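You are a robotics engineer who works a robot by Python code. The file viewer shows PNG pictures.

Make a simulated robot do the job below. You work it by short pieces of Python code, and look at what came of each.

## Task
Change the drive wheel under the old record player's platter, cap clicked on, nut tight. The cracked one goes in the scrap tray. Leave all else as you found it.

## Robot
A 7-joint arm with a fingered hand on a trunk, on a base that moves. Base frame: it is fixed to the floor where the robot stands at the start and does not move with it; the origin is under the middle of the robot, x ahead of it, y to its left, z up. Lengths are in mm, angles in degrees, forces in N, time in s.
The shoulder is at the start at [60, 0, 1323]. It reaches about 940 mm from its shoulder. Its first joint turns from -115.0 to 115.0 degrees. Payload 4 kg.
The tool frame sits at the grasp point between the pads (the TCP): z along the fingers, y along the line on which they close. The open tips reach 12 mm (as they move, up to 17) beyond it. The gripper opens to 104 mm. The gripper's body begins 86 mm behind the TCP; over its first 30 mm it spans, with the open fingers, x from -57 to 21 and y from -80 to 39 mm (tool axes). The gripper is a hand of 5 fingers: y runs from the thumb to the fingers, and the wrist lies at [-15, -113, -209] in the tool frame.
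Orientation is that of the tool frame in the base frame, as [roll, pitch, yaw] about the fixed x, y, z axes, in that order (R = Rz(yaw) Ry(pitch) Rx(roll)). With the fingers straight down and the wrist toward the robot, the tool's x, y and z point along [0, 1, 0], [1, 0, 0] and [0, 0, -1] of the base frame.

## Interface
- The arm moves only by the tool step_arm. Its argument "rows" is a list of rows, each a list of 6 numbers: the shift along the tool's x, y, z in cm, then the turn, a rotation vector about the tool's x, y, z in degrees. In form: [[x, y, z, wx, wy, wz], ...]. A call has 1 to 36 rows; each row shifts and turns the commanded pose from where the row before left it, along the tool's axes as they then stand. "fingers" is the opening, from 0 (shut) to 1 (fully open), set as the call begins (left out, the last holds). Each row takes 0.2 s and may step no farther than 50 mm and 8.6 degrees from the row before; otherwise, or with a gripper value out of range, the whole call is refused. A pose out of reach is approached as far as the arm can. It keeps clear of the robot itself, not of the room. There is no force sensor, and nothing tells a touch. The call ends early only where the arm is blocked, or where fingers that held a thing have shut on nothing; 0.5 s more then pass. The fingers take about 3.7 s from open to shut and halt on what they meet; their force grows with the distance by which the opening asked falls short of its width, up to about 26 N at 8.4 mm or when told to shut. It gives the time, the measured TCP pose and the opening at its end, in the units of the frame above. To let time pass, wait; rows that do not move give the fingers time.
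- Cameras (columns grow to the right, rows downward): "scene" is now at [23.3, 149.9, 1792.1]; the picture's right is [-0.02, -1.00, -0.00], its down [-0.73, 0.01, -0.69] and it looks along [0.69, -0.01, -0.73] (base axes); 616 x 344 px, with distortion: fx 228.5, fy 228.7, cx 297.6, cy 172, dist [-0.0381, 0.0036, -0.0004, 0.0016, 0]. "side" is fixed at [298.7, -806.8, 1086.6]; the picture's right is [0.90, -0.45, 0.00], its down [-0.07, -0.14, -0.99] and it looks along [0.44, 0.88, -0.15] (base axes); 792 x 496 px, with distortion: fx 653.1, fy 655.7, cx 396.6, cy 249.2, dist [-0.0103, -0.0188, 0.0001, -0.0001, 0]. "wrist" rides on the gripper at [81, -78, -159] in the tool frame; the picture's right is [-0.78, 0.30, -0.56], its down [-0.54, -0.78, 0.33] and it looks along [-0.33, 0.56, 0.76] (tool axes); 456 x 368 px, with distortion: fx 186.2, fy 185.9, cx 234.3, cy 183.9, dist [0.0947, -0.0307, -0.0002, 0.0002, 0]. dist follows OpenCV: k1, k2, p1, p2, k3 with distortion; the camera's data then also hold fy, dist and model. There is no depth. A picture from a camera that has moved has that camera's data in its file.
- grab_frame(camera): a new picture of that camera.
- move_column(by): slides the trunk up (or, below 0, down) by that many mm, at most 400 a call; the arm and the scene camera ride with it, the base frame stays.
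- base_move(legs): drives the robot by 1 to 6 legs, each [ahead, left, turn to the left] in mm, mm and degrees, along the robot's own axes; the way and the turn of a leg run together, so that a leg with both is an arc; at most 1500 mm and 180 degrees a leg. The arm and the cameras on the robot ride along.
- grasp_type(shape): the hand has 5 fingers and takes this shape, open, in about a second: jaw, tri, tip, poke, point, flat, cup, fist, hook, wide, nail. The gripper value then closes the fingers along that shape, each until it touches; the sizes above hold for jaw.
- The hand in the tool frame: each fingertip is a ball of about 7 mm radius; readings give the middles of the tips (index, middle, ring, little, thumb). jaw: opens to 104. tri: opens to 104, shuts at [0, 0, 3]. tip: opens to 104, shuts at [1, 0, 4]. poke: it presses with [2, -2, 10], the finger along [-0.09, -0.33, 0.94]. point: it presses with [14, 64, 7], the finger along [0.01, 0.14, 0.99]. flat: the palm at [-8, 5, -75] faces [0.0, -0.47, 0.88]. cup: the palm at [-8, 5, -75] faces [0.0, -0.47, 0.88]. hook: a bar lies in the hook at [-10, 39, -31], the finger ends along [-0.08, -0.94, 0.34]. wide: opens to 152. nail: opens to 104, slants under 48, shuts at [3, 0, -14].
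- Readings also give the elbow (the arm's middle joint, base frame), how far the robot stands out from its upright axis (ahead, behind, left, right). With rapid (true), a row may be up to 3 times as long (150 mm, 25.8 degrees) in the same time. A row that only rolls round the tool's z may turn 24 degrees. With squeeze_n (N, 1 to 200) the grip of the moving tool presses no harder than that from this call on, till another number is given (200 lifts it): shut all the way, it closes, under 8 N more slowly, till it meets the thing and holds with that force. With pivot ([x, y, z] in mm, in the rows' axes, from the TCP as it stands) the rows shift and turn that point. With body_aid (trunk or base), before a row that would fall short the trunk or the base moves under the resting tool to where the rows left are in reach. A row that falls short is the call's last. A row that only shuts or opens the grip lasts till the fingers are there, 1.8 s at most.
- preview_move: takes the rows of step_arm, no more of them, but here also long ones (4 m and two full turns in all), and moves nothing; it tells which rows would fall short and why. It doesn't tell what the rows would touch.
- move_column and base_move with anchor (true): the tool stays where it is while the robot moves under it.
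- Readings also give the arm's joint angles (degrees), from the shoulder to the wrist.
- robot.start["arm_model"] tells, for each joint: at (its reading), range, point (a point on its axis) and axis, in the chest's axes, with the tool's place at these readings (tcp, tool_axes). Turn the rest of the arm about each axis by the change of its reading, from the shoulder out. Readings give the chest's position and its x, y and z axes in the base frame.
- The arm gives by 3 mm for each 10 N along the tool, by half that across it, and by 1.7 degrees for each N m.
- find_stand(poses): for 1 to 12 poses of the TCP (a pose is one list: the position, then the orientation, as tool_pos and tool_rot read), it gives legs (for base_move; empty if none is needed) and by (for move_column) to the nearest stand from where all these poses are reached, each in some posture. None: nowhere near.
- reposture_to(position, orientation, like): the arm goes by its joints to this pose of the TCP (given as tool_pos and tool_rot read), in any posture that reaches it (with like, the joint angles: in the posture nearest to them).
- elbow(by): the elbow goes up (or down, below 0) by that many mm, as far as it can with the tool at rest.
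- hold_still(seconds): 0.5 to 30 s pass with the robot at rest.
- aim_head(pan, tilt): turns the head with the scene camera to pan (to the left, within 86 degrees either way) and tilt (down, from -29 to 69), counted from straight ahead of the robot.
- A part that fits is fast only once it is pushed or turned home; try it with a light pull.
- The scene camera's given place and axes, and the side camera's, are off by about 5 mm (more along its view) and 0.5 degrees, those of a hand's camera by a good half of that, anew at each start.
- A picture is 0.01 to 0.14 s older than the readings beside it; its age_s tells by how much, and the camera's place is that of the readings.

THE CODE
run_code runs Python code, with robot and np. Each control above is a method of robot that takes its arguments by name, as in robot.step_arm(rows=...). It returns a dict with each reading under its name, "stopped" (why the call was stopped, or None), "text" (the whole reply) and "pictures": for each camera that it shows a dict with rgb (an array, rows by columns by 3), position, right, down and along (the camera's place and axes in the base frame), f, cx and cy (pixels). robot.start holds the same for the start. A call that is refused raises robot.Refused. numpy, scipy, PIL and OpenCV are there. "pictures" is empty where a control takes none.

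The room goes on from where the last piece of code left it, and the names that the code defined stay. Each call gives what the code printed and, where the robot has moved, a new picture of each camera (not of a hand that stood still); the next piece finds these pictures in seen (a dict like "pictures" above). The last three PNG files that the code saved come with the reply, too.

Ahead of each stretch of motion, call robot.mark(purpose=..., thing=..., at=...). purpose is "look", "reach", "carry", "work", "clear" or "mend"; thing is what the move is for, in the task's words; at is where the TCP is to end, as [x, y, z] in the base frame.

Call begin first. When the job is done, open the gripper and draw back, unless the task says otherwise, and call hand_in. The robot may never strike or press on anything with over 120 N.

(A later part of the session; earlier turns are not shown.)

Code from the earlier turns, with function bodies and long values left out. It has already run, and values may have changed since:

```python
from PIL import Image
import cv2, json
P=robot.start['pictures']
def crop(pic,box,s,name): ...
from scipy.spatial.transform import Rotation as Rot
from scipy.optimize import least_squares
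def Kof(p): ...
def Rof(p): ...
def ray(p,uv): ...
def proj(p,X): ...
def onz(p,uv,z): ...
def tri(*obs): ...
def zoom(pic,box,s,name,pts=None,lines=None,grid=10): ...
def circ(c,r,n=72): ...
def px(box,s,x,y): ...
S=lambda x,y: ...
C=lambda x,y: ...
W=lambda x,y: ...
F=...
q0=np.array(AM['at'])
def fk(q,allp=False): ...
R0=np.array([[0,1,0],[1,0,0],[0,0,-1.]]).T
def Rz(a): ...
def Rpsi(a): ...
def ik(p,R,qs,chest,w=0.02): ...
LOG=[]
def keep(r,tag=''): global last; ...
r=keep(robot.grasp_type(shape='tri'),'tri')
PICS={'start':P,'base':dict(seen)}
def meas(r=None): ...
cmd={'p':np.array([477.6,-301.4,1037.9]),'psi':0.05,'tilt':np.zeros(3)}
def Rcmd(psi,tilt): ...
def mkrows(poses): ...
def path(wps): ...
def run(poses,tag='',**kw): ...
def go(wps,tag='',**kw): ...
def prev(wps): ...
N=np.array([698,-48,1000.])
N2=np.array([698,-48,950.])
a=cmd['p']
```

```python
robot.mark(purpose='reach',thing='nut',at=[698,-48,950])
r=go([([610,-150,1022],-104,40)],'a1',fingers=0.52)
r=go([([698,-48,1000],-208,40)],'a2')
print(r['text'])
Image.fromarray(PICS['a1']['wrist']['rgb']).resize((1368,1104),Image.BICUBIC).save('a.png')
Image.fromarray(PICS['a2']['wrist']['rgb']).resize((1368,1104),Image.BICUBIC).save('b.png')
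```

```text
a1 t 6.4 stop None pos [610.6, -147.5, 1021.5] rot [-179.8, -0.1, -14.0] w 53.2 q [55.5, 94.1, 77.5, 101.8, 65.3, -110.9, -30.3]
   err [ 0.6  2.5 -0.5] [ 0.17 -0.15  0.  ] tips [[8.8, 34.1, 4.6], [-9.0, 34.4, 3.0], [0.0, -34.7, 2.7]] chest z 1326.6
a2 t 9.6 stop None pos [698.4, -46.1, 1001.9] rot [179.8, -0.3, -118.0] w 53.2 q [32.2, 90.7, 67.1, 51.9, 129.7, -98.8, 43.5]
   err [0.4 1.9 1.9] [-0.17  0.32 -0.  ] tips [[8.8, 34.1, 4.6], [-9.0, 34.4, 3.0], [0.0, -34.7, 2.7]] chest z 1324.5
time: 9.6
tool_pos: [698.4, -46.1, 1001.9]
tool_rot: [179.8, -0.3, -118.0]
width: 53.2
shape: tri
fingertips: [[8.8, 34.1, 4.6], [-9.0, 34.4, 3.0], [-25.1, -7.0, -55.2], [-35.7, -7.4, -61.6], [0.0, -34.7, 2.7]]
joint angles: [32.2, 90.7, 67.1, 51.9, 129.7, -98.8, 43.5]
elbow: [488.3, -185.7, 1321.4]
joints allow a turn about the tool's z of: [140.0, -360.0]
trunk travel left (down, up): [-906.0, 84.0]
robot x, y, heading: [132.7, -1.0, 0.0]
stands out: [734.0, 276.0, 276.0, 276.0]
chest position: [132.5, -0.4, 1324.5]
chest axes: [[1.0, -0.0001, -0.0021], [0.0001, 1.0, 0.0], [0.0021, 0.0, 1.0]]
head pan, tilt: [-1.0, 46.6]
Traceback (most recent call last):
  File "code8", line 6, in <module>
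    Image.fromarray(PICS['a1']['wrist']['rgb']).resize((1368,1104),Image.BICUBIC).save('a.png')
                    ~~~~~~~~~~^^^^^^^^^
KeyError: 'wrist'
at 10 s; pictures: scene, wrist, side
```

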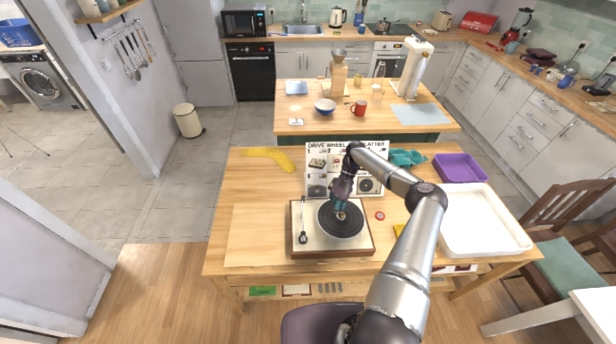

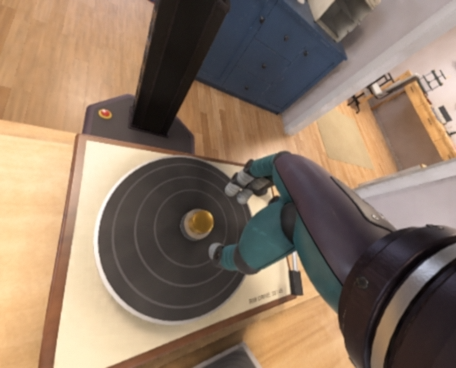

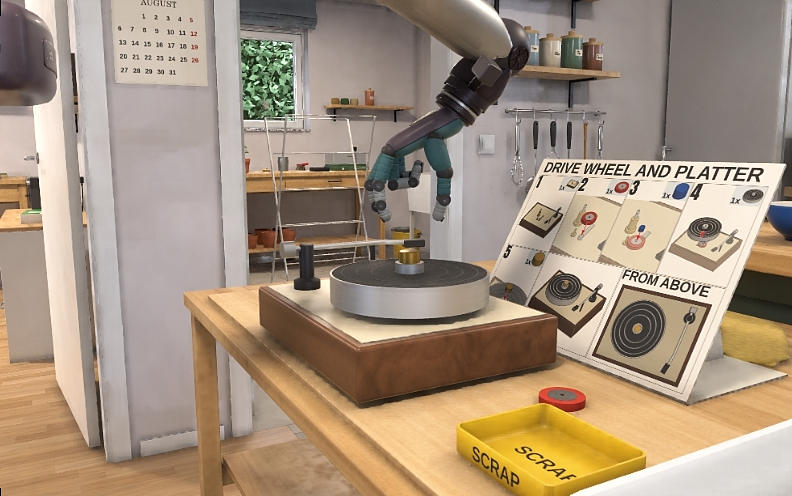

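```python
RD={}
def snap(tag,cams=('wrist','side','scene'),n=3):
    d={}
    for c in cams:
        ims=[]
        for i in range(n):
            g=robot.grab_frame(camera=c); ims.append(g['pictures'][c]['rgb'].astype(float))
        d[c]=dict(g['pictures'][c]); d[c]['rgb']=np.round(np.mean(ims,0)).astype(np.uint8); d[c]['sd']=np.std(ims,0).mean()
    PICS[tag]=d; RD[tag]=last; return d
g=robot.grab_frame(camera='wrist');print(g['text'],{k:v for k,v in g['pictures']['wrist'].items() if k!='rgb'})
d=snap('a2');print([d[c]['sd'] for c in d])
RD['start']=robot.start;RD['base']=LOG[1][1]
for t in ('start','base','a2'):
    p,R=meas(RD[t]);w=PICS[t]['wrist'];print(t,R.T@(w['position']-p),(R.T@Rof(w)).T.round(4).tolist())
print(robot.preview_move(rows=[[0,0,0,0,0,0]])['text'])
p,R=meas();print(p+np.array(last['fingertips'])@R.T);print(cmd['p']+np.array(last['fingertips'])@Rpsi(cmd['psi']).T)
zoom(d['wrist'],(30,120,330,368),4,'a.png',grid=20)
zoom(PICS['base']['wrist'],(0,0,280,230),5,'b.png',grid=20)
zoom(d['side'],(350,170,470,290),9,'c.png',pts=proj(d['side'],p+np.array(last['fingertips'])@R.T))
```

```text
taken {'position': array([ 730.1, -154.1, 1160.2]), 'right': array([0.11, 0.83, 0.55]), 'down': array([ 0.93,  0.11, -0.34]), 'along': array([-0.34,  0.55, -0.76]), 'f': 186.2, 'cx': 234.3, 'cy': 183.9, 'fy': 185.9, 'dist': array([ 0.09, -0.03, -0.  ,  0.  ,  0.  ]), 'model': 'radial', 'age_s': 0.037}
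[np.float64(4.907842233445374), np.float64(0.545549821441169), np.float64(0.5707253287450793)]
start [  83.32  -79.76 -159.35] [[-0.7756, 0.2958, -0.5577], [-0.5343, -0.7782, 0.3302], [-0.3363, 0.554, 0.7616]]
base [  81.31  -78.66 -158.96] [[-0.7772, 0.2944, -0.5562], [-0.5325, -0.7785, 0.3321], [-0.3352, 0.5543, 0.7618]]
a2 [  81.3   -78.14 -158.15] [[-0.7761, 0.2951, -0.5573], [-0.5346, -0.7767, 0.3331], [-0.3346, 0.5565, 0.7605]]
every row is in reach
fingertips at the last pose, as now bent (base frame): [[663.0, -38.0, 997.0], [672.0, -22.0, 997.0], [716.0, -28.0, 1056.0], [722.0, -18.0, 1063.0], [729.0, -63.0, 998.0]]
[[ 664.14  -37.87  997.47]
 [ 672.24  -22.01  998.97]
 [ 716.67  -27.06 1056.94]
 [ 722.03  -17.87 1063.29]
 [ 729.02  -62.4   999.08]]
[[ 663.76  -39.76  995.4 ]
 [ 671.85  -23.9   997.  ]
 [ 715.96  -29.12 1055.2 ]
 [ 721.29  -19.95 1061.6 ]
 [ 728.64  -64.29  997.3 ]]
at 10 s; pictures: scene, wrist, side, a.png, b.png, c.png
```

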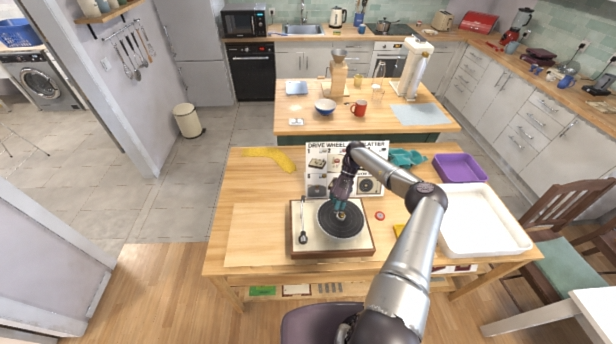

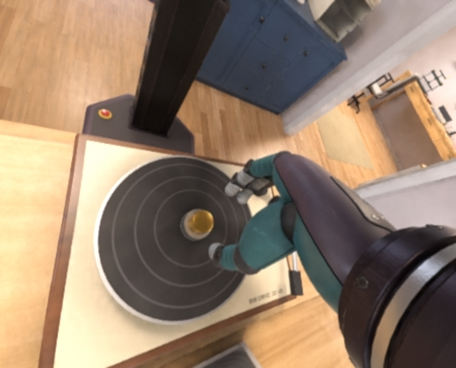

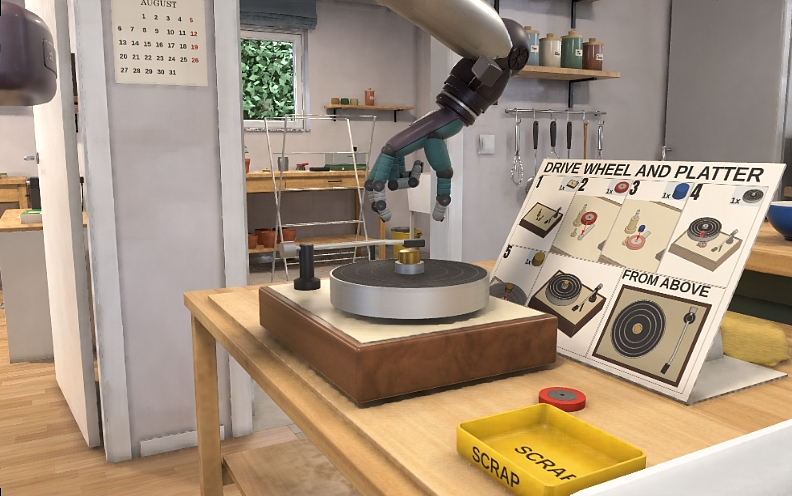

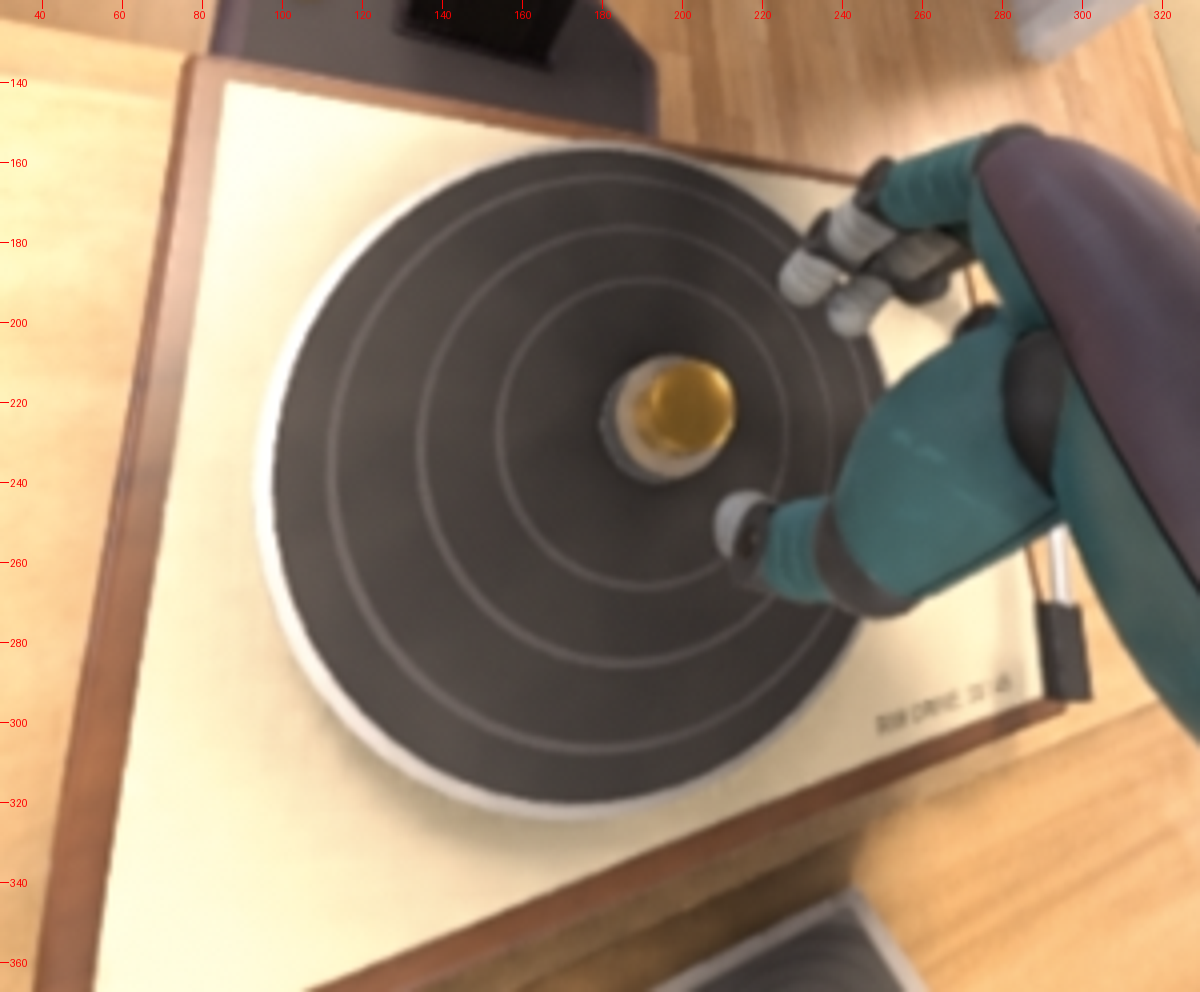

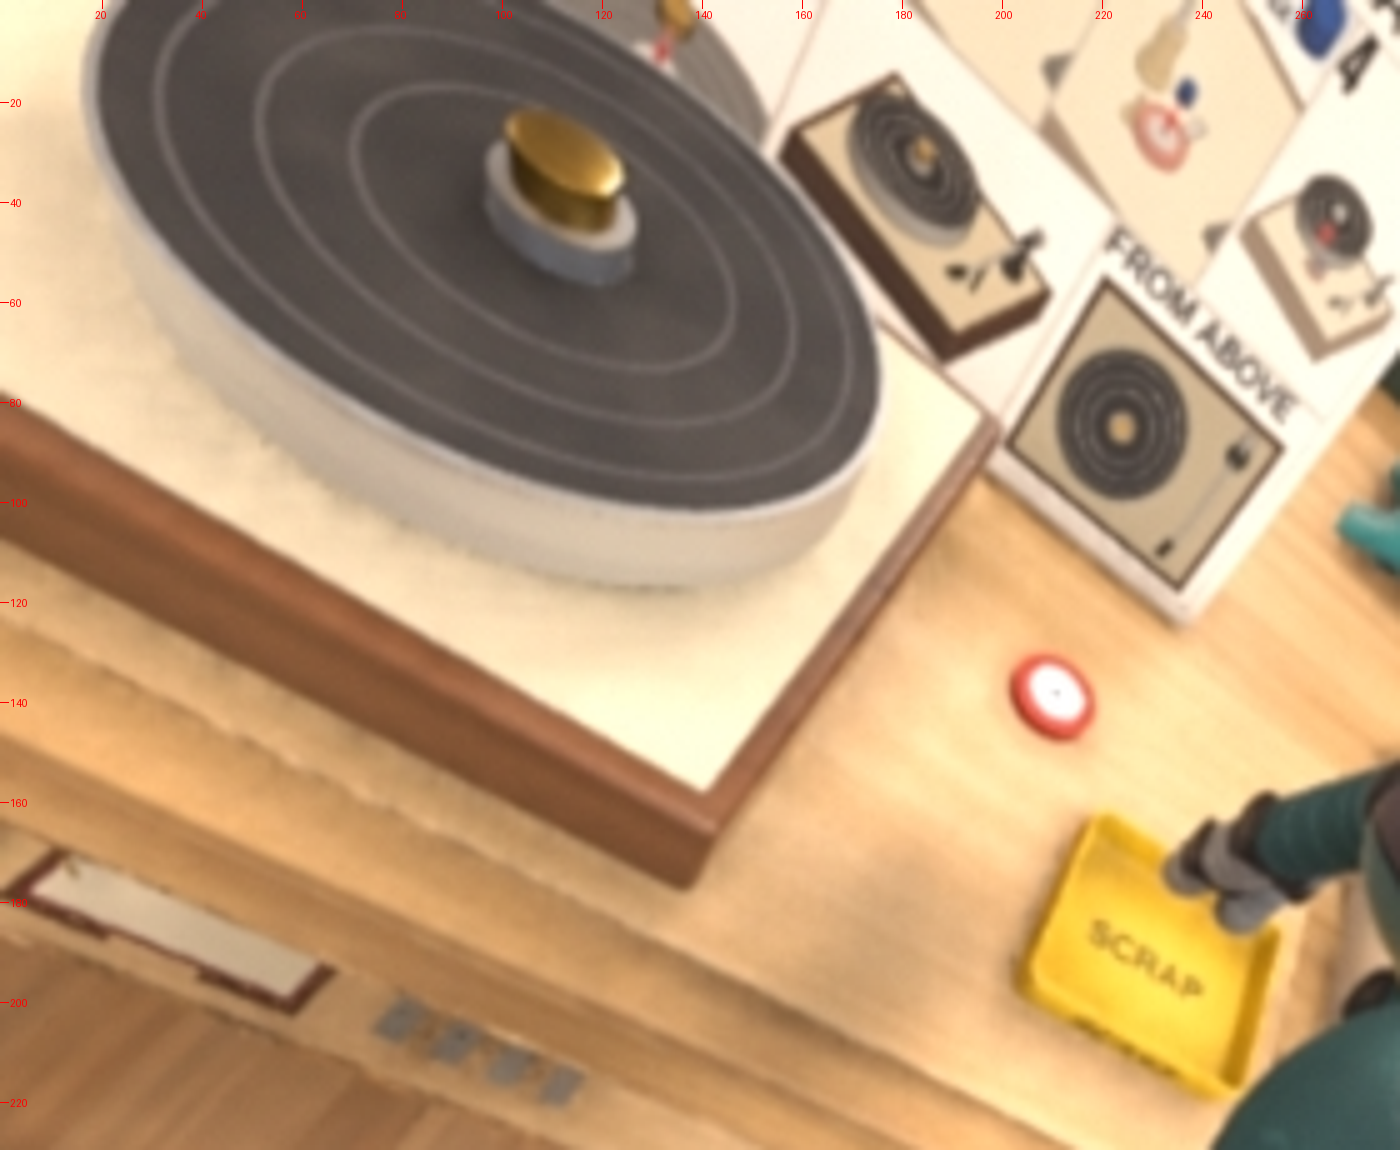

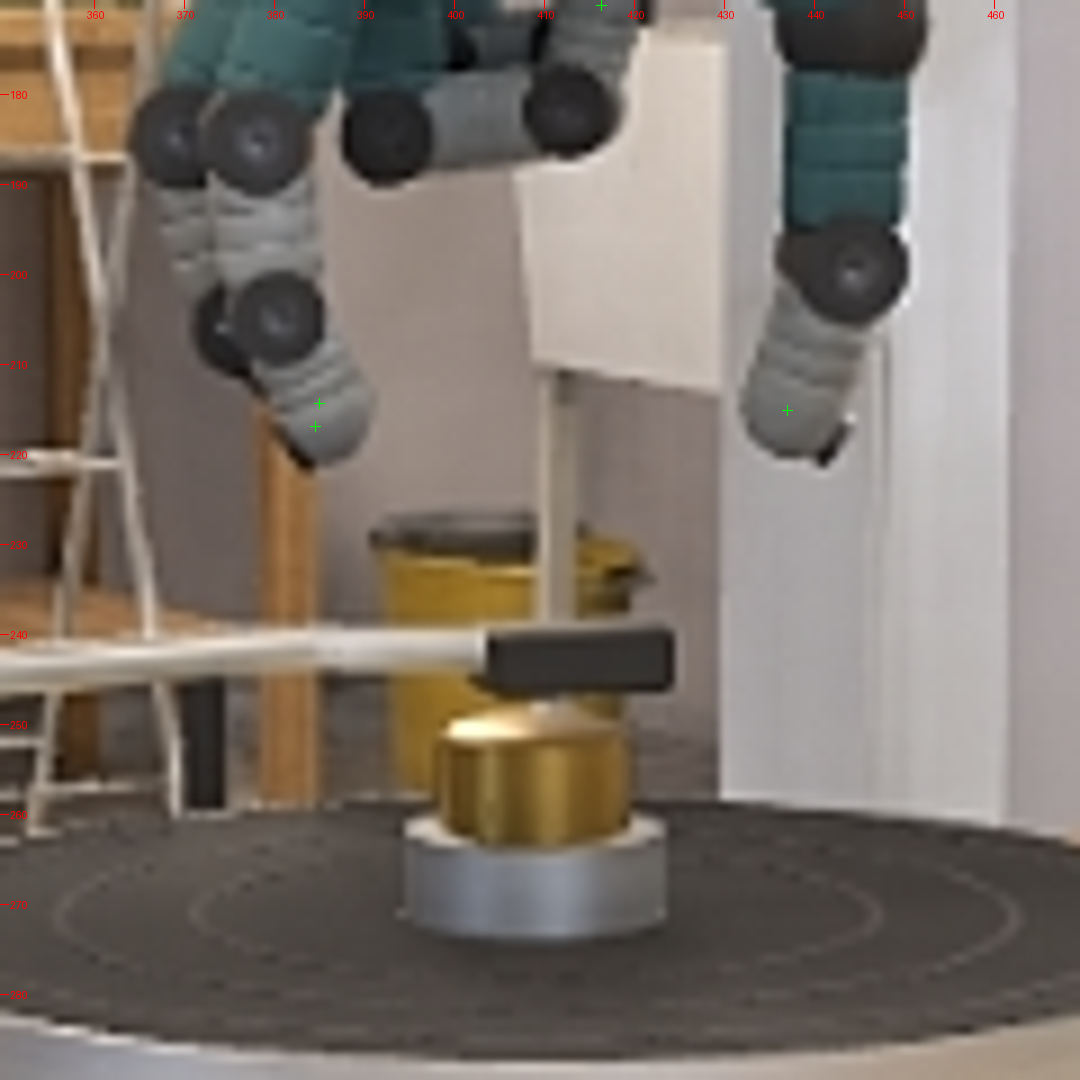

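```python
from scipy.ndimage import map_coordinates, gaussian_filter1d
def gray(p): return p['rgb'].astype(float).mean(2)
def samp(im,uv): return map_coordinates(im,[uv[:,1],uv[:,0]],order=3,mode='nearest')
def fitcirc(X,r=None):
    f=lambda a:np.hypot(X[:,0]-a[0],X[:,1]-a[1])-(a[2] if r is None else r)
    m=X.mean(0);s=least_squares(f,[m[0],m[1],np.hypot(*(X-m)[:,:2].T).mean()],loss='soft_l1',f_scale=.3);return s.x,np.std(s.fun)
def ringpts(pic,seed,z,win=3,mask=None):
    c,_=fitcirc(np.array([onz(pic,u,z) for u in seed]));im=gray(pic)
    for it in range(2):
        out=[]
        for a in np.radians(np.arange(0,360,6)):
            rr=c[2]+np.linspace(-win,win,41);uv=proj(pic,np.c_[c[0]+rr*np.cos(a),c[1]+rr*np.sin(a),rr*0+z])
            if uv.min()<2 or (mask and mask(uv[20])): continue
            v=gaussian_filter1d(samp(im,uv),2);i=v.argmax()
            if 5<i<35 and v[i]-max(v[0],v[-1])>5 and v.max()<150: out.append(uv[i])
        X=np.array([onz(pic,u,z) for u in out]);c,s=fitcirc(X)
    ok=np.abs(np.hypot(X[:,0]-c[0],X[:,1]-c[1])-c[2])<1
    print(c,s,ok.sum());return np.array(out)[ok]
A=lambda x,y:px((30,120),4,x,y);B=lambda x,y:px((0,0),5,x,y)
RING={}
RING['a2',0]=ringpts(PICS['a2']['wrist'],[A(499,430),A(645,279),A(786,430),A(645,587)],921)
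RING['a2',1]=ringpts(PICS['a2']['wrist'],[A(420,445),A(625,228),A(829,430),A(620,664)],921,mask=lambda u:u[0]>208)
RING['a2',2]=ringpts(PICS['a2']['wrist'],[A(331,460),A(605,177),A(770,238),A(600,749)],921,mask=lambda u:u[0]>220)
RING['base',0]=ringpts(PICS['base']['wrist'],[B(353,155),B(450,86),B(733,300),B(640,370)],921)
RING['base',1]=ringpts(PICS['base']['wrist'],[B(259,125),B(400,30),B(793,330),B(670,424)],921)
RING['base',2]=ringpts(PICS['base']['wrist'],[B(159,95),B(400,385),B(848,360),B(700,479)],921)
print(onz(PICS['a2']['wrist'],A(691,406),949),onz(PICS['base']['wrist'],B(565,152),949))
```

```text
[690.49 -53.    49.64] 0.10555982397360565 54
[690.56 -52.96  69.53] 0.07851474666138847 36
[690.59 -52.95  89.39] 0.10396196890780603 39
[689.01 -54.34  49.43] 0.18494617948953346 53
[688.94 -54.37  69.1 ] 0.22375793891620904 59
[688.94 -54.46  88.87] 0.21791963624205185 44
[690.87 -54.66 949.  ] [686.1  -55.72 949.  ]
at 10 s; pictures: none, as the robot has not moved
```

```python
def corr(p,d):
    q=dict(p);R=Rof(p);q['position']=np.array(p['position'])+R@d[:3];R2=R@Rot.from_rotvec(d[3:],degrees=True).as_matrix()
    q['right'],q['down'],q['along']=R2.T;return q
def tips(tag):
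    p,R=meas(RD[tag]);return p+np.array(RD[tag]['fingertips'])@R.T
OBS=[]  # (name, tag, cam, uv, sigma)
for k in ('deckNR','deckNL','deckFR','nuttop','wheel','fromabove','sheetBR','sheetTR','sheetTL'):
    for p,uv in F[k]:
        c=[n for n in P if P[n] is p][0];OBS.append((k,'start',c,uv,0.7))
OBS+=[('deckNR','base','wrist',B(705,793),.6),('deckFR','base','wrist',B(983,411),.6),('wheel','base','wrist',B(1056,693),.4),('fromabove','base','wrist',B(1122,428),.4),('nuttop','base','wrist',B(565,152),.7),
('deckNR','a2','wrist',A(226,81),.6),('nuttop','a2','wrist',A(691,406),.7)]
TIPOBS=[('a2','side',0,px((350,170),9,324,419),.6),('a2','side',4,px((350,170),9,791,408),.6),
('a2','wrist',0,A(803,282),.8),('a2','wrist',1,A(850,313),.8),('a2','wrist',4,A(745,522),1)]
def bundle(verbose=True):
    names=sorted({o[0] for o in OBS});views=sorted({(o[1],o[2]) for o in OBS if o[2]!='side'}|{(t,'wrist') for t,_ in RING}|{(o[0],'wrist') for o in TIPOBS})
    X0=np.array([tri(*[(PICS[o[1]][o[2]],o[3]) for o in OBS if o[0]==n])[0] for n in names])
    def un(x): return dict(zip(('wrist','side','scene'),x[:18].reshape(3,6))),x[18:24],dict(zip(views,x[24:24+6*len(views)].reshape(-1,6))),dict(zip(names,x[24+6*len(views):].reshape(-1,3)))
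    def f(x):
        cal,pl,vw,X=un(x);res=[cal['wrist']/[2,2,3,.3,.3,.3],cal['side']/[4,4,7,.5,.5,.5],cal['scene']/[4,4,7,.5,.5,.5]]
        for k,v in vw.items(): res.append(v/np.array([.6,.6,.6,.1,.1,.1])/(2.5 if k[0]=='start' else 1))
        ch={}
        def cam(t,c):
            if (t,c) not in ch: ch[t,c]=corr(PICS[t][c],cal[c]+vw.get((t,c),0))
            return ch[t,c]
        for n,t,c,uv,s in OBS: res.append((proj(cam(t,c),X[n])[0]-uv)/s)
        for t,c,i,uv,s in TIPOBS: res.append((proj(cam(t,c),tips(t)[i])[0]-uv)/s)
        for (t,i),uv in RING.items():
            p=cam(t,'wrist');n=cv2.undistortPointsIter(uv[:,None,:],Kof(p),np.array(p['dist']),None,None,(3,50,1e-9))[:,0]
            d=np.c_[n,np.ones(len(n))]@Rof(p).T;Y=p['position']+d*((pl[2]-p['position'][2])/d[:,2])[:,None]
            res.append((np.hypot(Y[:,0]-pl[0],Y[:,1]-pl[1])-pl[3+i])/.5)
        return np.concatenate(res)
    s=least_squares(f,np.r_[np.zeros(18),690,-53,920,50,70,90,np.zeros(6*len(views)),X0.ravel()],loss='soft_l1',f_scale=2)
    cal,pl,vw,X=un(s.x);sd=np.sqrt(np.diag(np.linalg.inv(s.jac.T@s.jac)))
    if verbose: print('cost',s.cost,cal,'\nplatter',pl,sd[:24],'\n',vw,'\n',X)
    return cal,pl,vw,X
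CAL,PL,VW,XP=bundle()
def cam(t,c): return corr(PICS[t][c],CAL[c])
c=PL[:2]
L=[circ([*c,PL[2]],19),circ([*c,PL[2]+13],19),circ([*c,PL[2]+13],14),circ([*c,PL[2]+29],14),circ([*c,PL[2]],50),circ([*c,PL[2]-1],104),circ([*c,PL[2]-36],104)]
zoom(cam('a2','side'),(320,235,500,330),7,'a.png',lines=[proj(cam('a2','side'),l) for l in L])
zoom(cam('a2','wrist'),(160,170,260,270),9,'b.png',lines=[proj(cam('a2','wrist'),l) for l in L],pts=proj(cam('a2','wrist'),tips('a2')))
```

```text
cost 23.635692720394715 {'wrist': array([ 3.1 , -0.92, -6.65,  0.14,  0.19,  0.01]), 'side': array([-2.17,  0.24, -0.22, -0.03,  0.08,  0.16]), 'scene': array([ 1.53,  1.32,  0.57, -0.42,  0.09, -0.49])} 
platter [691.56 -52.6  926.51  50.05  70.01  90.05] [0.88 0.81 1.22 0.14 0.12 0.16 3.24 3.25 4.48 0.22 0.22 0.21 3.8  3.82 5.9  0.29 0.28 0.39 0.54 0.7  1.01 0.21 0.29 0.37] 
 {('a2', 'wrist'): array([-0.08,  0.21,  0.24, -0.02, -0.01, -0.03]), ('base', 'wrist'): array([ 0.24, -0.33, -0.29,  0.03,  0.02,  0.02]), ('start', 'scene'): array([ 0.21,  0.18,  0.03, -0.1 ,  0.02, -0.11]), ('start', 'wrist'): array([ 0.43,  0.18, -0.84,  0.01,  0.08,  0.08])} 
 {'deckFR': array([ 826.13, -169.83,  879.29]), 'deckNL': array([557.36, 157.75, 878.46]), 'deckNR': array([ 567.39, -179.84,  879.41]), 'fromabove': array([ 924.14, -228.07,  861.16]), 'nuttop': array([691.24, -53.11, 952.9 ]), 'sheetBR': array([ 899.74, -330.01,  802.52]), 'sheetTL': array([1031.25,   96.04, 1067.07]), 'sheetTR': array([1044.71, -325.97, 1068.02]), 'wheel': array([ 764.22, -274.81,  818.89])}
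at 10 s; pictures: a.png, b.png
```

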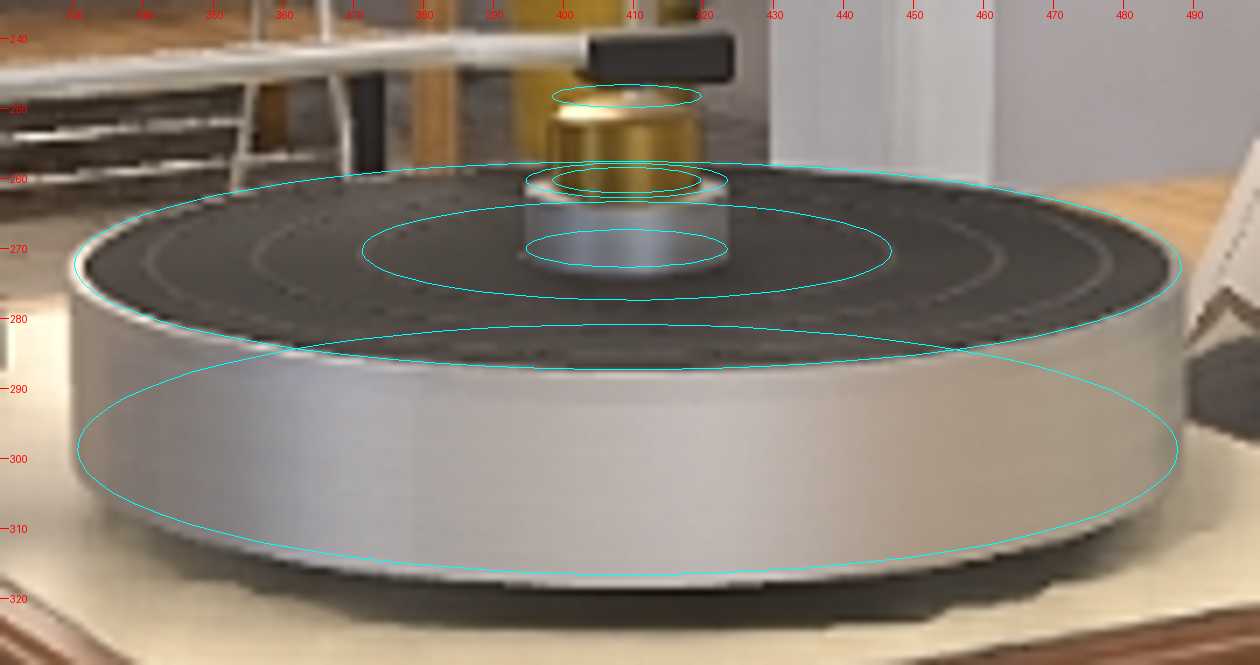

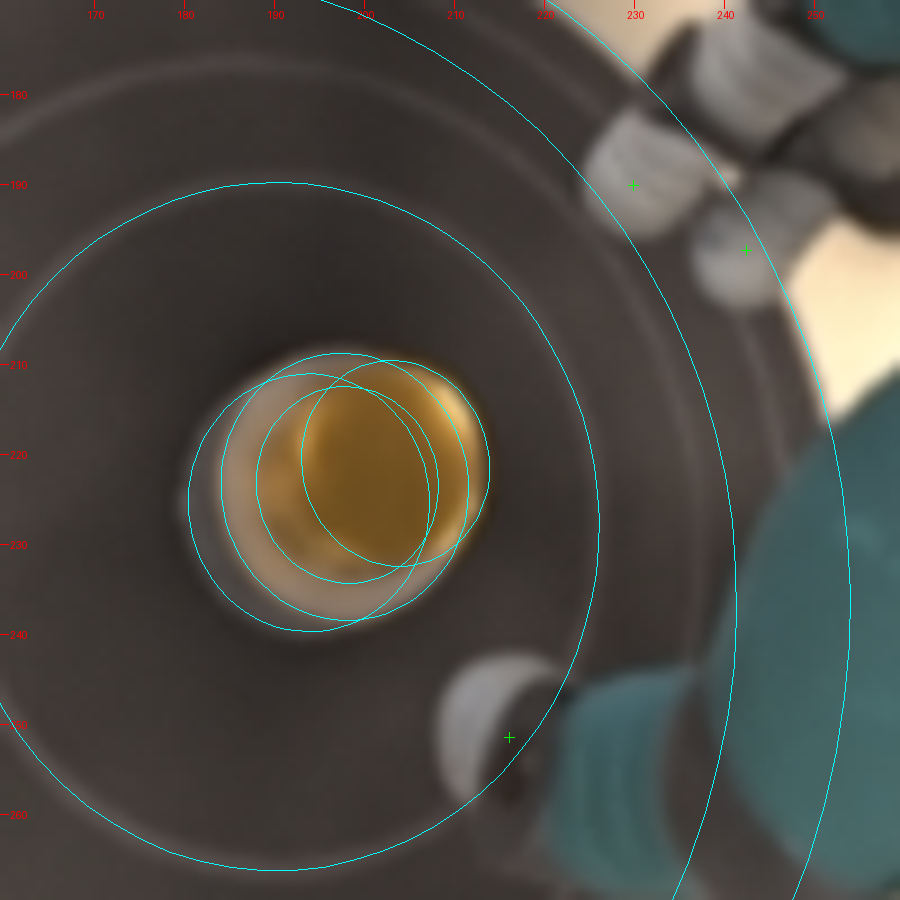

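```python
def sync(apply=True):
    key='fingertips at the last pose, as now bent (base frame)'
    R=Rcmd(cmd['psi'],cmd['tilt']);acc=[]
    for d in np.linspace(-.4,.4,5):
        v=np.ones(3)*d; acc.append(np.array(robot.preview_move(rows=[[*map(float,R.T@v/10),0,0,0]])[key])-v)
    T=np.mean(acc,0);e=(T-(cmd['p']+np.array(last['fingertips'])@R.T));print('sync',e.mean(0),e.std(0))
    if apply: cmd['p']=cmd['p']+e.mean(0)
sync()
NUT=np.array([691.5,-52.8])
r=go([([*NUT,968],-330,40)],'a3',fingers=0.42)
d=snap('a3',n=1);sync(False)
zoom(cam('a3','side'),(350,190,470,290),9,'a.png',lines=[proj(cam('a3','side'),l) for l in L[:4]],pts=proj(cam('a3','side'),tips('a3')))
zoom(cam('a3','wrist'),(60,110,330,368),4,'b.png',lines=[proj(cam('a3','wrist'),l) for l in L[:5]],pts=proj(cam('a3','wrist'),tips('a3')))
```

```text
sync [-0.1   1.53  0.9 ] [0.25 0.11 0.57]
a3 t 13.3 stop None pos [690.6, -53.4, 967.3] rot [-179.8, -0.1, 119.9] w 40.6 q [44.8, 67.5, 35.7, 99.7, 142.9, 0.4, 152.5]
   err [-0.9 -0.6 -0.7] [-0.01  0.22 -0.1 ] tips [[8.7, 27.8, 4.4], [-9.5, 29.2, 3.7], [-0.2, -30.3, 3.0]] chest z 1324.6
sync [-0.37  0.03  0.06] [0.35 0.41 0.29]
at 13 s; pictures: scene, wrist, side, a.png, b.png
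```

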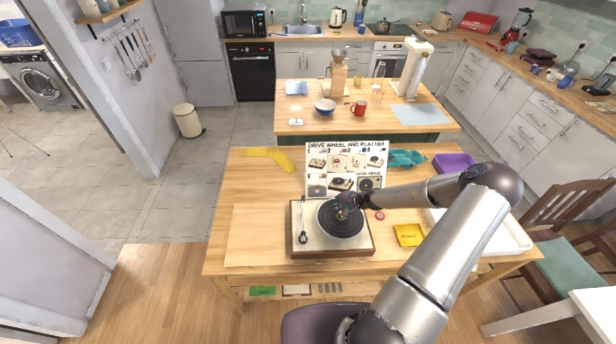

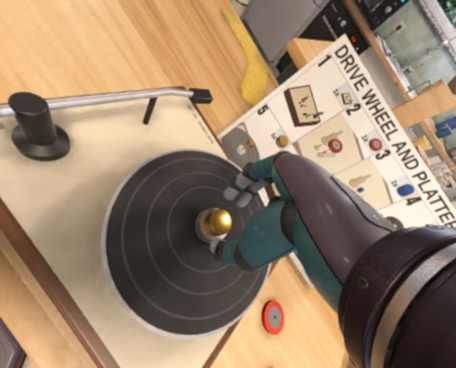

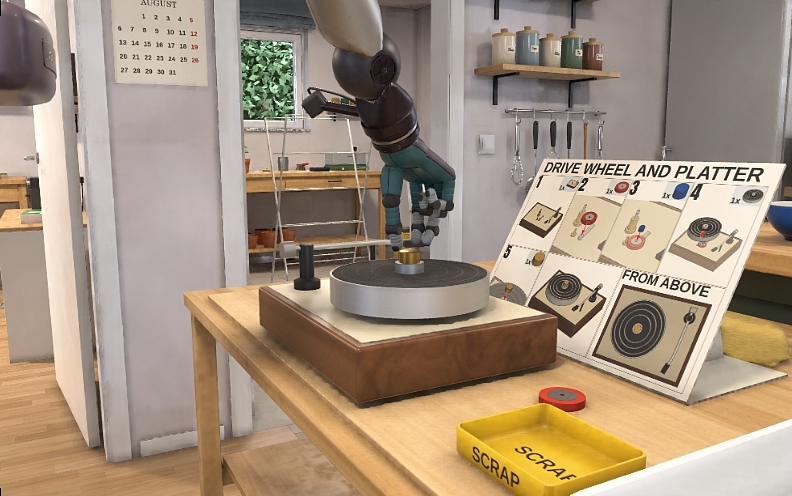

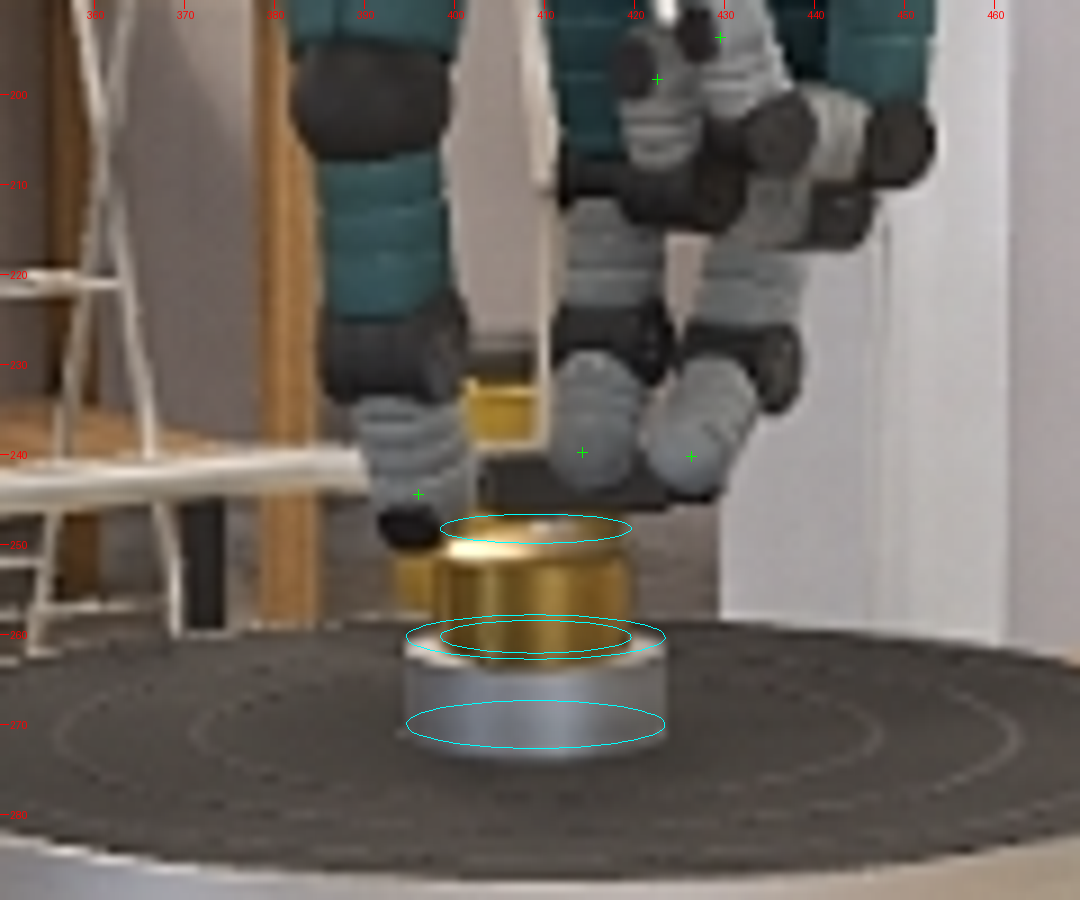

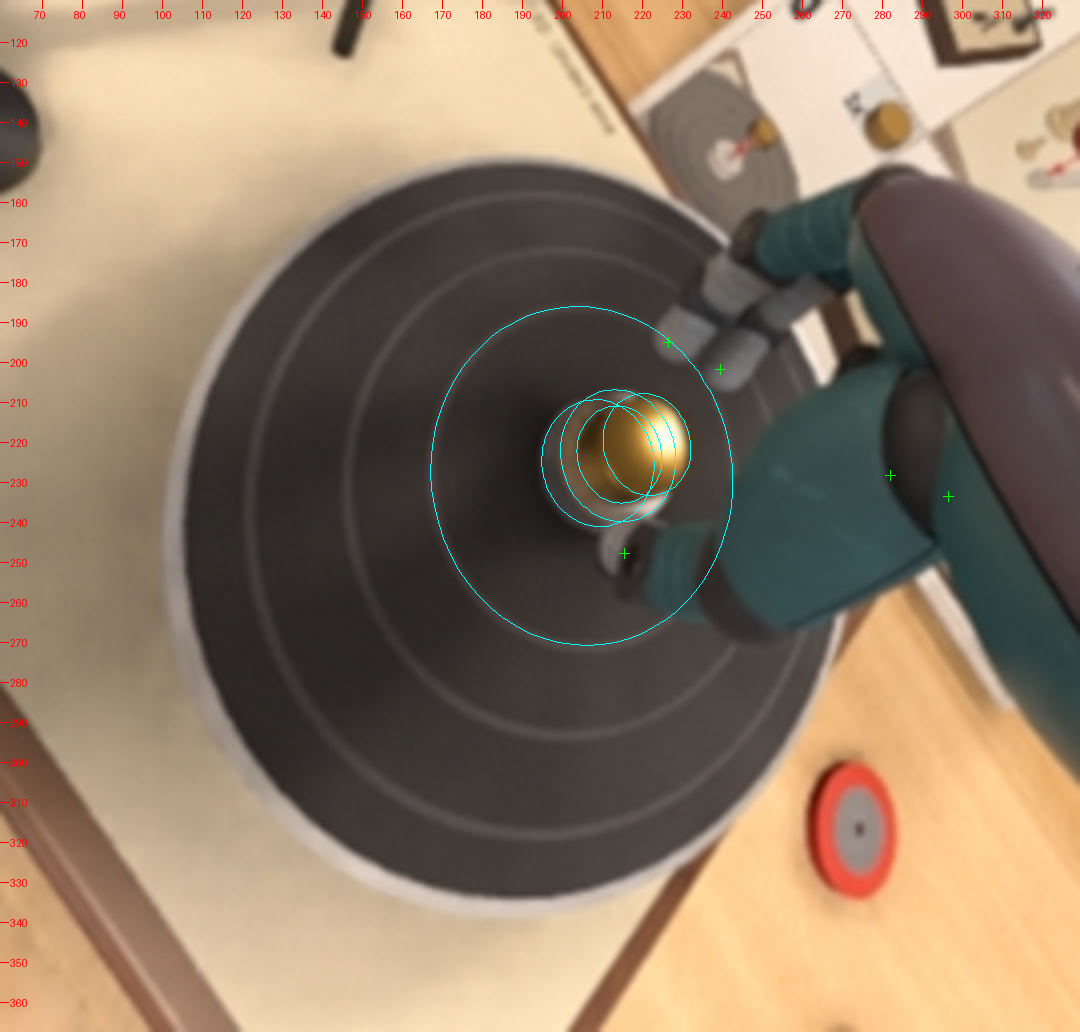

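```python
Z=lambda x,y:px((60,110),4,x,y)
w=PICS['a3']['wrist']
RING['a3',0]=ringpts(w,[Z(430,470),Z(578,306),Z(733,480),Z(585,645)],921,mask=lambda u:u[0]>218)
RING['a3',1]=ringpts(w,[Z(347,490),Z(560,250),Z(565,736)],921,mask=lambda u:u[0]>225)
RING['a3',2]=ringpts(w,[Z(248,510),Z(540,194),Z(540,834)],921,mask=lambda u:u[0]>232)
OBS+=[('wheel','a3','wrist',Z(859,829),.4),('nuttop','a3','wrist',Z(643,444),.8)]
TIPOBS+=[('a3','side',0,px((350,190),9,592,447),.6),('a3','side',1,px((350,190),9,690,447),.6),('a3','wrist',0,Z(679,338),.8),('a3','wrist',1,Z(727,367),.8)]
CAL,PL,VW,XP=bundle()
NUT=PL[:2].copy()
OFF=np.array([-0.5,0.8,0])
def at(c,z,psi,off=OFF): return np.array([c[0],c[1],z])-Rpsi(psi)@off
r=go([(at(NUT,950.5,-330),-330,6)],'n0')
robot.mark(purpose='work',thing='nut',at=[*NUT,950])
r=go([(cmd['p'],None,5)]*2,'n1',fingers=0.0)
d=snap('n1',n=1)
def views(t,sb=(350,190,470,290),wb=(170,165,280,275),L=None,s=8):
    a=zoom(cam(t,'side'),sb,s,'a.png',lines=[proj(cam(t,'side'),l) for l in L] if L else None,pts=proj(cam(t,'side'),tips(t)[[0,1,4]]))
    b=zoom(cam(t,'wrist'),wb,s,'b.png',lines=[proj(cam(t,'wrist'),l) for l in L] if L else None,pts=proj(cam(t,'wrist'),tips(t)[[0,1,4]]))
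views('n1')
```

```text
[691.55 -52.22  49.64] 0.09902387345488872 35
[691.63 -52.3   69.51] 0.10529721296732647 36
[691.59 -52.34  89.41] 0.1029974348186733 37
cost 32.66460001984552 {'wrist': array([ 2.26, -0.5 , -5.37,  0.2 ,  0.15, -0.01]), 'side': array([-2.01,  0.37,  0.07, -0.07,  0.04,  0.28]), 'scene': array([ 1.51,  1.31,  0.89, -0.47,  0.07, -0.49])} 
platter [691.03 -52.54 925.51  49.98  69.91  89.91] [0.7  0.57 0.83 0.11 0.11 0.13 3.12 3.16 3.92 0.21 0.21 0.2  3.79 3.82 5.84 0.3  0.28 0.38 0.38 0.4  0.7  0.14 0.19 0.24] 
 {('a2', 'wrist'): array([ 0.2 ,  0.07,  0.26, -0.  ,  0.01, -0.02]), ('a3', 'wrist'): array([-0.36,  0.13,  0.1 ,  0.02, -0.03, -0.01]), ('base', 'wrist'): array([ 0.26, -0.29, -0.38,  0.  ,  0.03,  0.01]), ('start', 'scene'): array([ 0.21,  0.18,  0.04, -0.11,  0.02, -0.11]), ('start', 'wrist'): array([ 0.49,  0.23, -0.96, -0.01,  0.1 ,  0.08])} 
 {'deckFR': array([ 825.72, -169.43,  878.23]), 'deckNL': array([556.85, 158.04, 878.15]), 'deckNR': array([ 567.04, -179.66,  878.81]), 'fromabove': array([ 923.88, -227.5 ,  859.87]), 'nuttop': array([690.99, -52.54, 951.58]), 'sheetBR': array([ 899.4 , -329.42,  801.19]), 'sheetTL': array([1031.19,   96.42, 1065.69]), 'sheetTR': array([1044.67, -325.65, 1066.43]), 'wheel': array([ 763.03, -274.82,  818.33])}
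n0 t 14.4 stop None pos [690.4, -54.1, 951.4] rot [-179.7, -0.1, 120.1] w 40.6 q [44.0, 69.6, 34.4, 98.6, 142.5, 1.8, 152.0]
   err [ 0.32 -1.59  0.9 ] [-0.06  0.31  0.1 ] tips [[8.7, 27.8, 4.4], [-9.5, 29.2, 3.7], [-0.2, -30.3, 3.0]] chest z 1324.7
n1 t 17.0 stop None pos [690.4, -52.4, 950.2] rot [-179.9, -0.1, 120.0] w 20.8 q [44.2, 69.8, 34.5, 98.7, 142.4, 2.0, 151.9]
   err [ 0.32  0.11 -0.3 ] [0.04 0.14 0.  ] tips [[9.7, 16.0, 3.2], [-9.9, 17.1, 3.1], [0.7, -16.6, 1.8]] chest z 1324.6
at 17 s; pictures: scene, wrist, side, a.png, b.png
```

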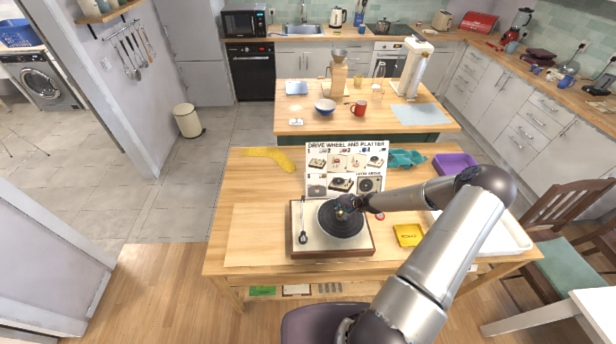

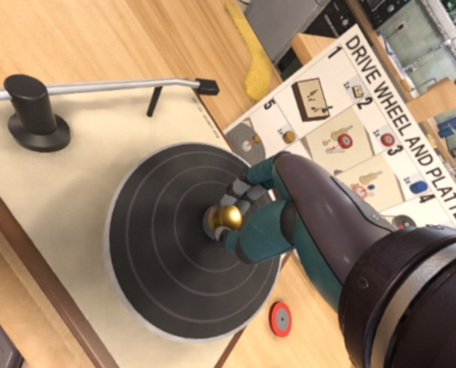

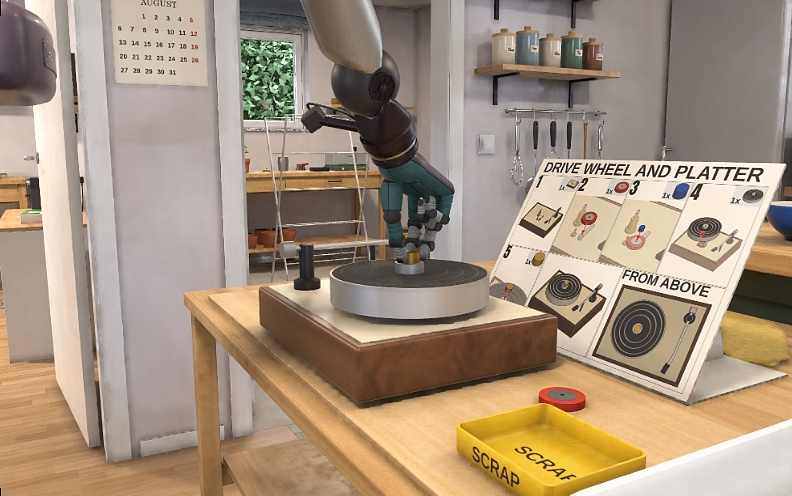

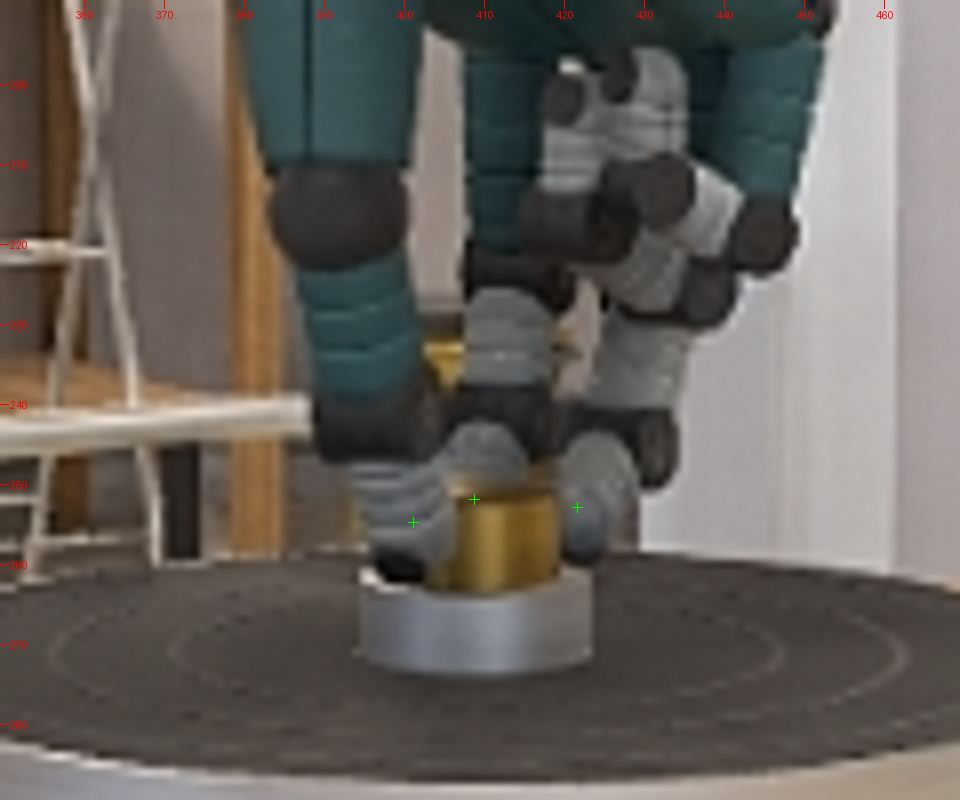

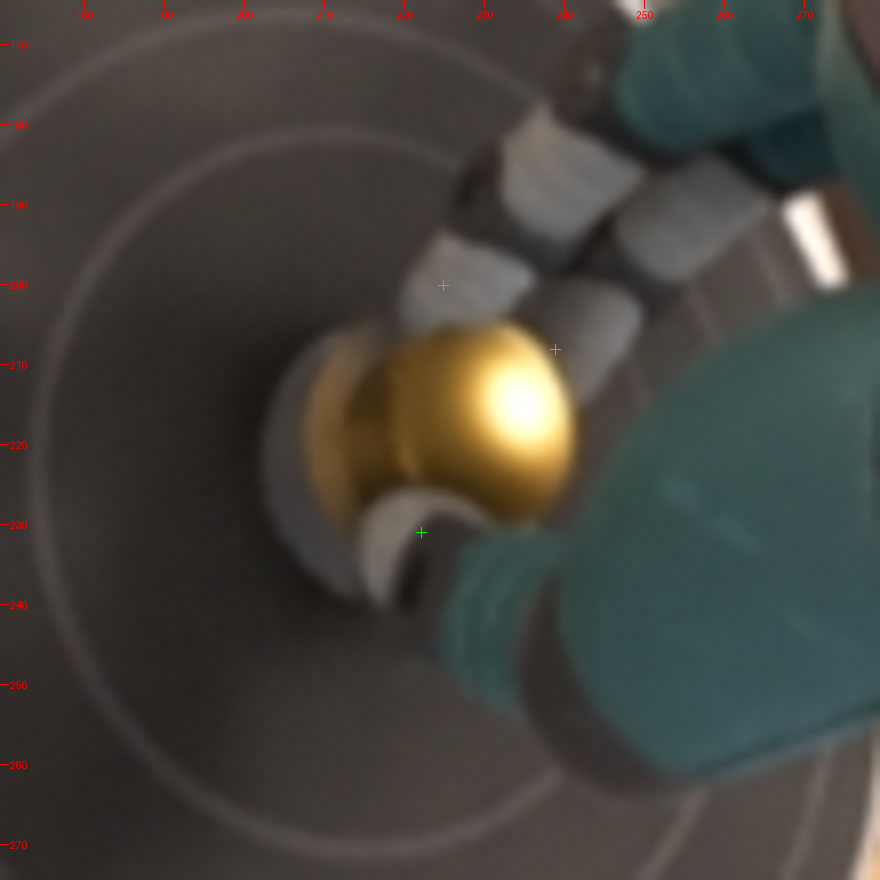

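```python
def turn(c,psi1,z1=None,off=None,step=8.4):
    off=OFF if off is None else off
    p0=cmd['psi'];z0=cmd['p'][2];z1=z0 if z1 is None else z1;n=int(np.ceil(abs(psi1-p0)/step))
    return [(at(c,z0+(z1-z0)*i/n,p0+(psi1-p0)*i/n,off),p0+(psi1-p0)*i/n,cmd['tilt']) for i in range(1,n+1)]
r=run(turn(NUT,-208),'n2')
d=snap('n2',n=1);views('n2')
```

```text
n2 t 20.6 stop None pos [691.5, -54.6, 949.8] rot [179.6, 0.1, -118.1] w 19.1 q [32.4, 95.8, 66.3, 49.7, 126.6, -96.0, 40.7]
   err [ 0.   -1.24 -0.7 ] [ 0.28  0.31 -0.1 ] tips [[8.5, 15.6, 2.7], [-9.9, 17.1, 3.1], [0.7, -16.6, 1.8]] chest z 1324.6
at 21 s; pictures: scene, wrist, side, a.png, b.png
```

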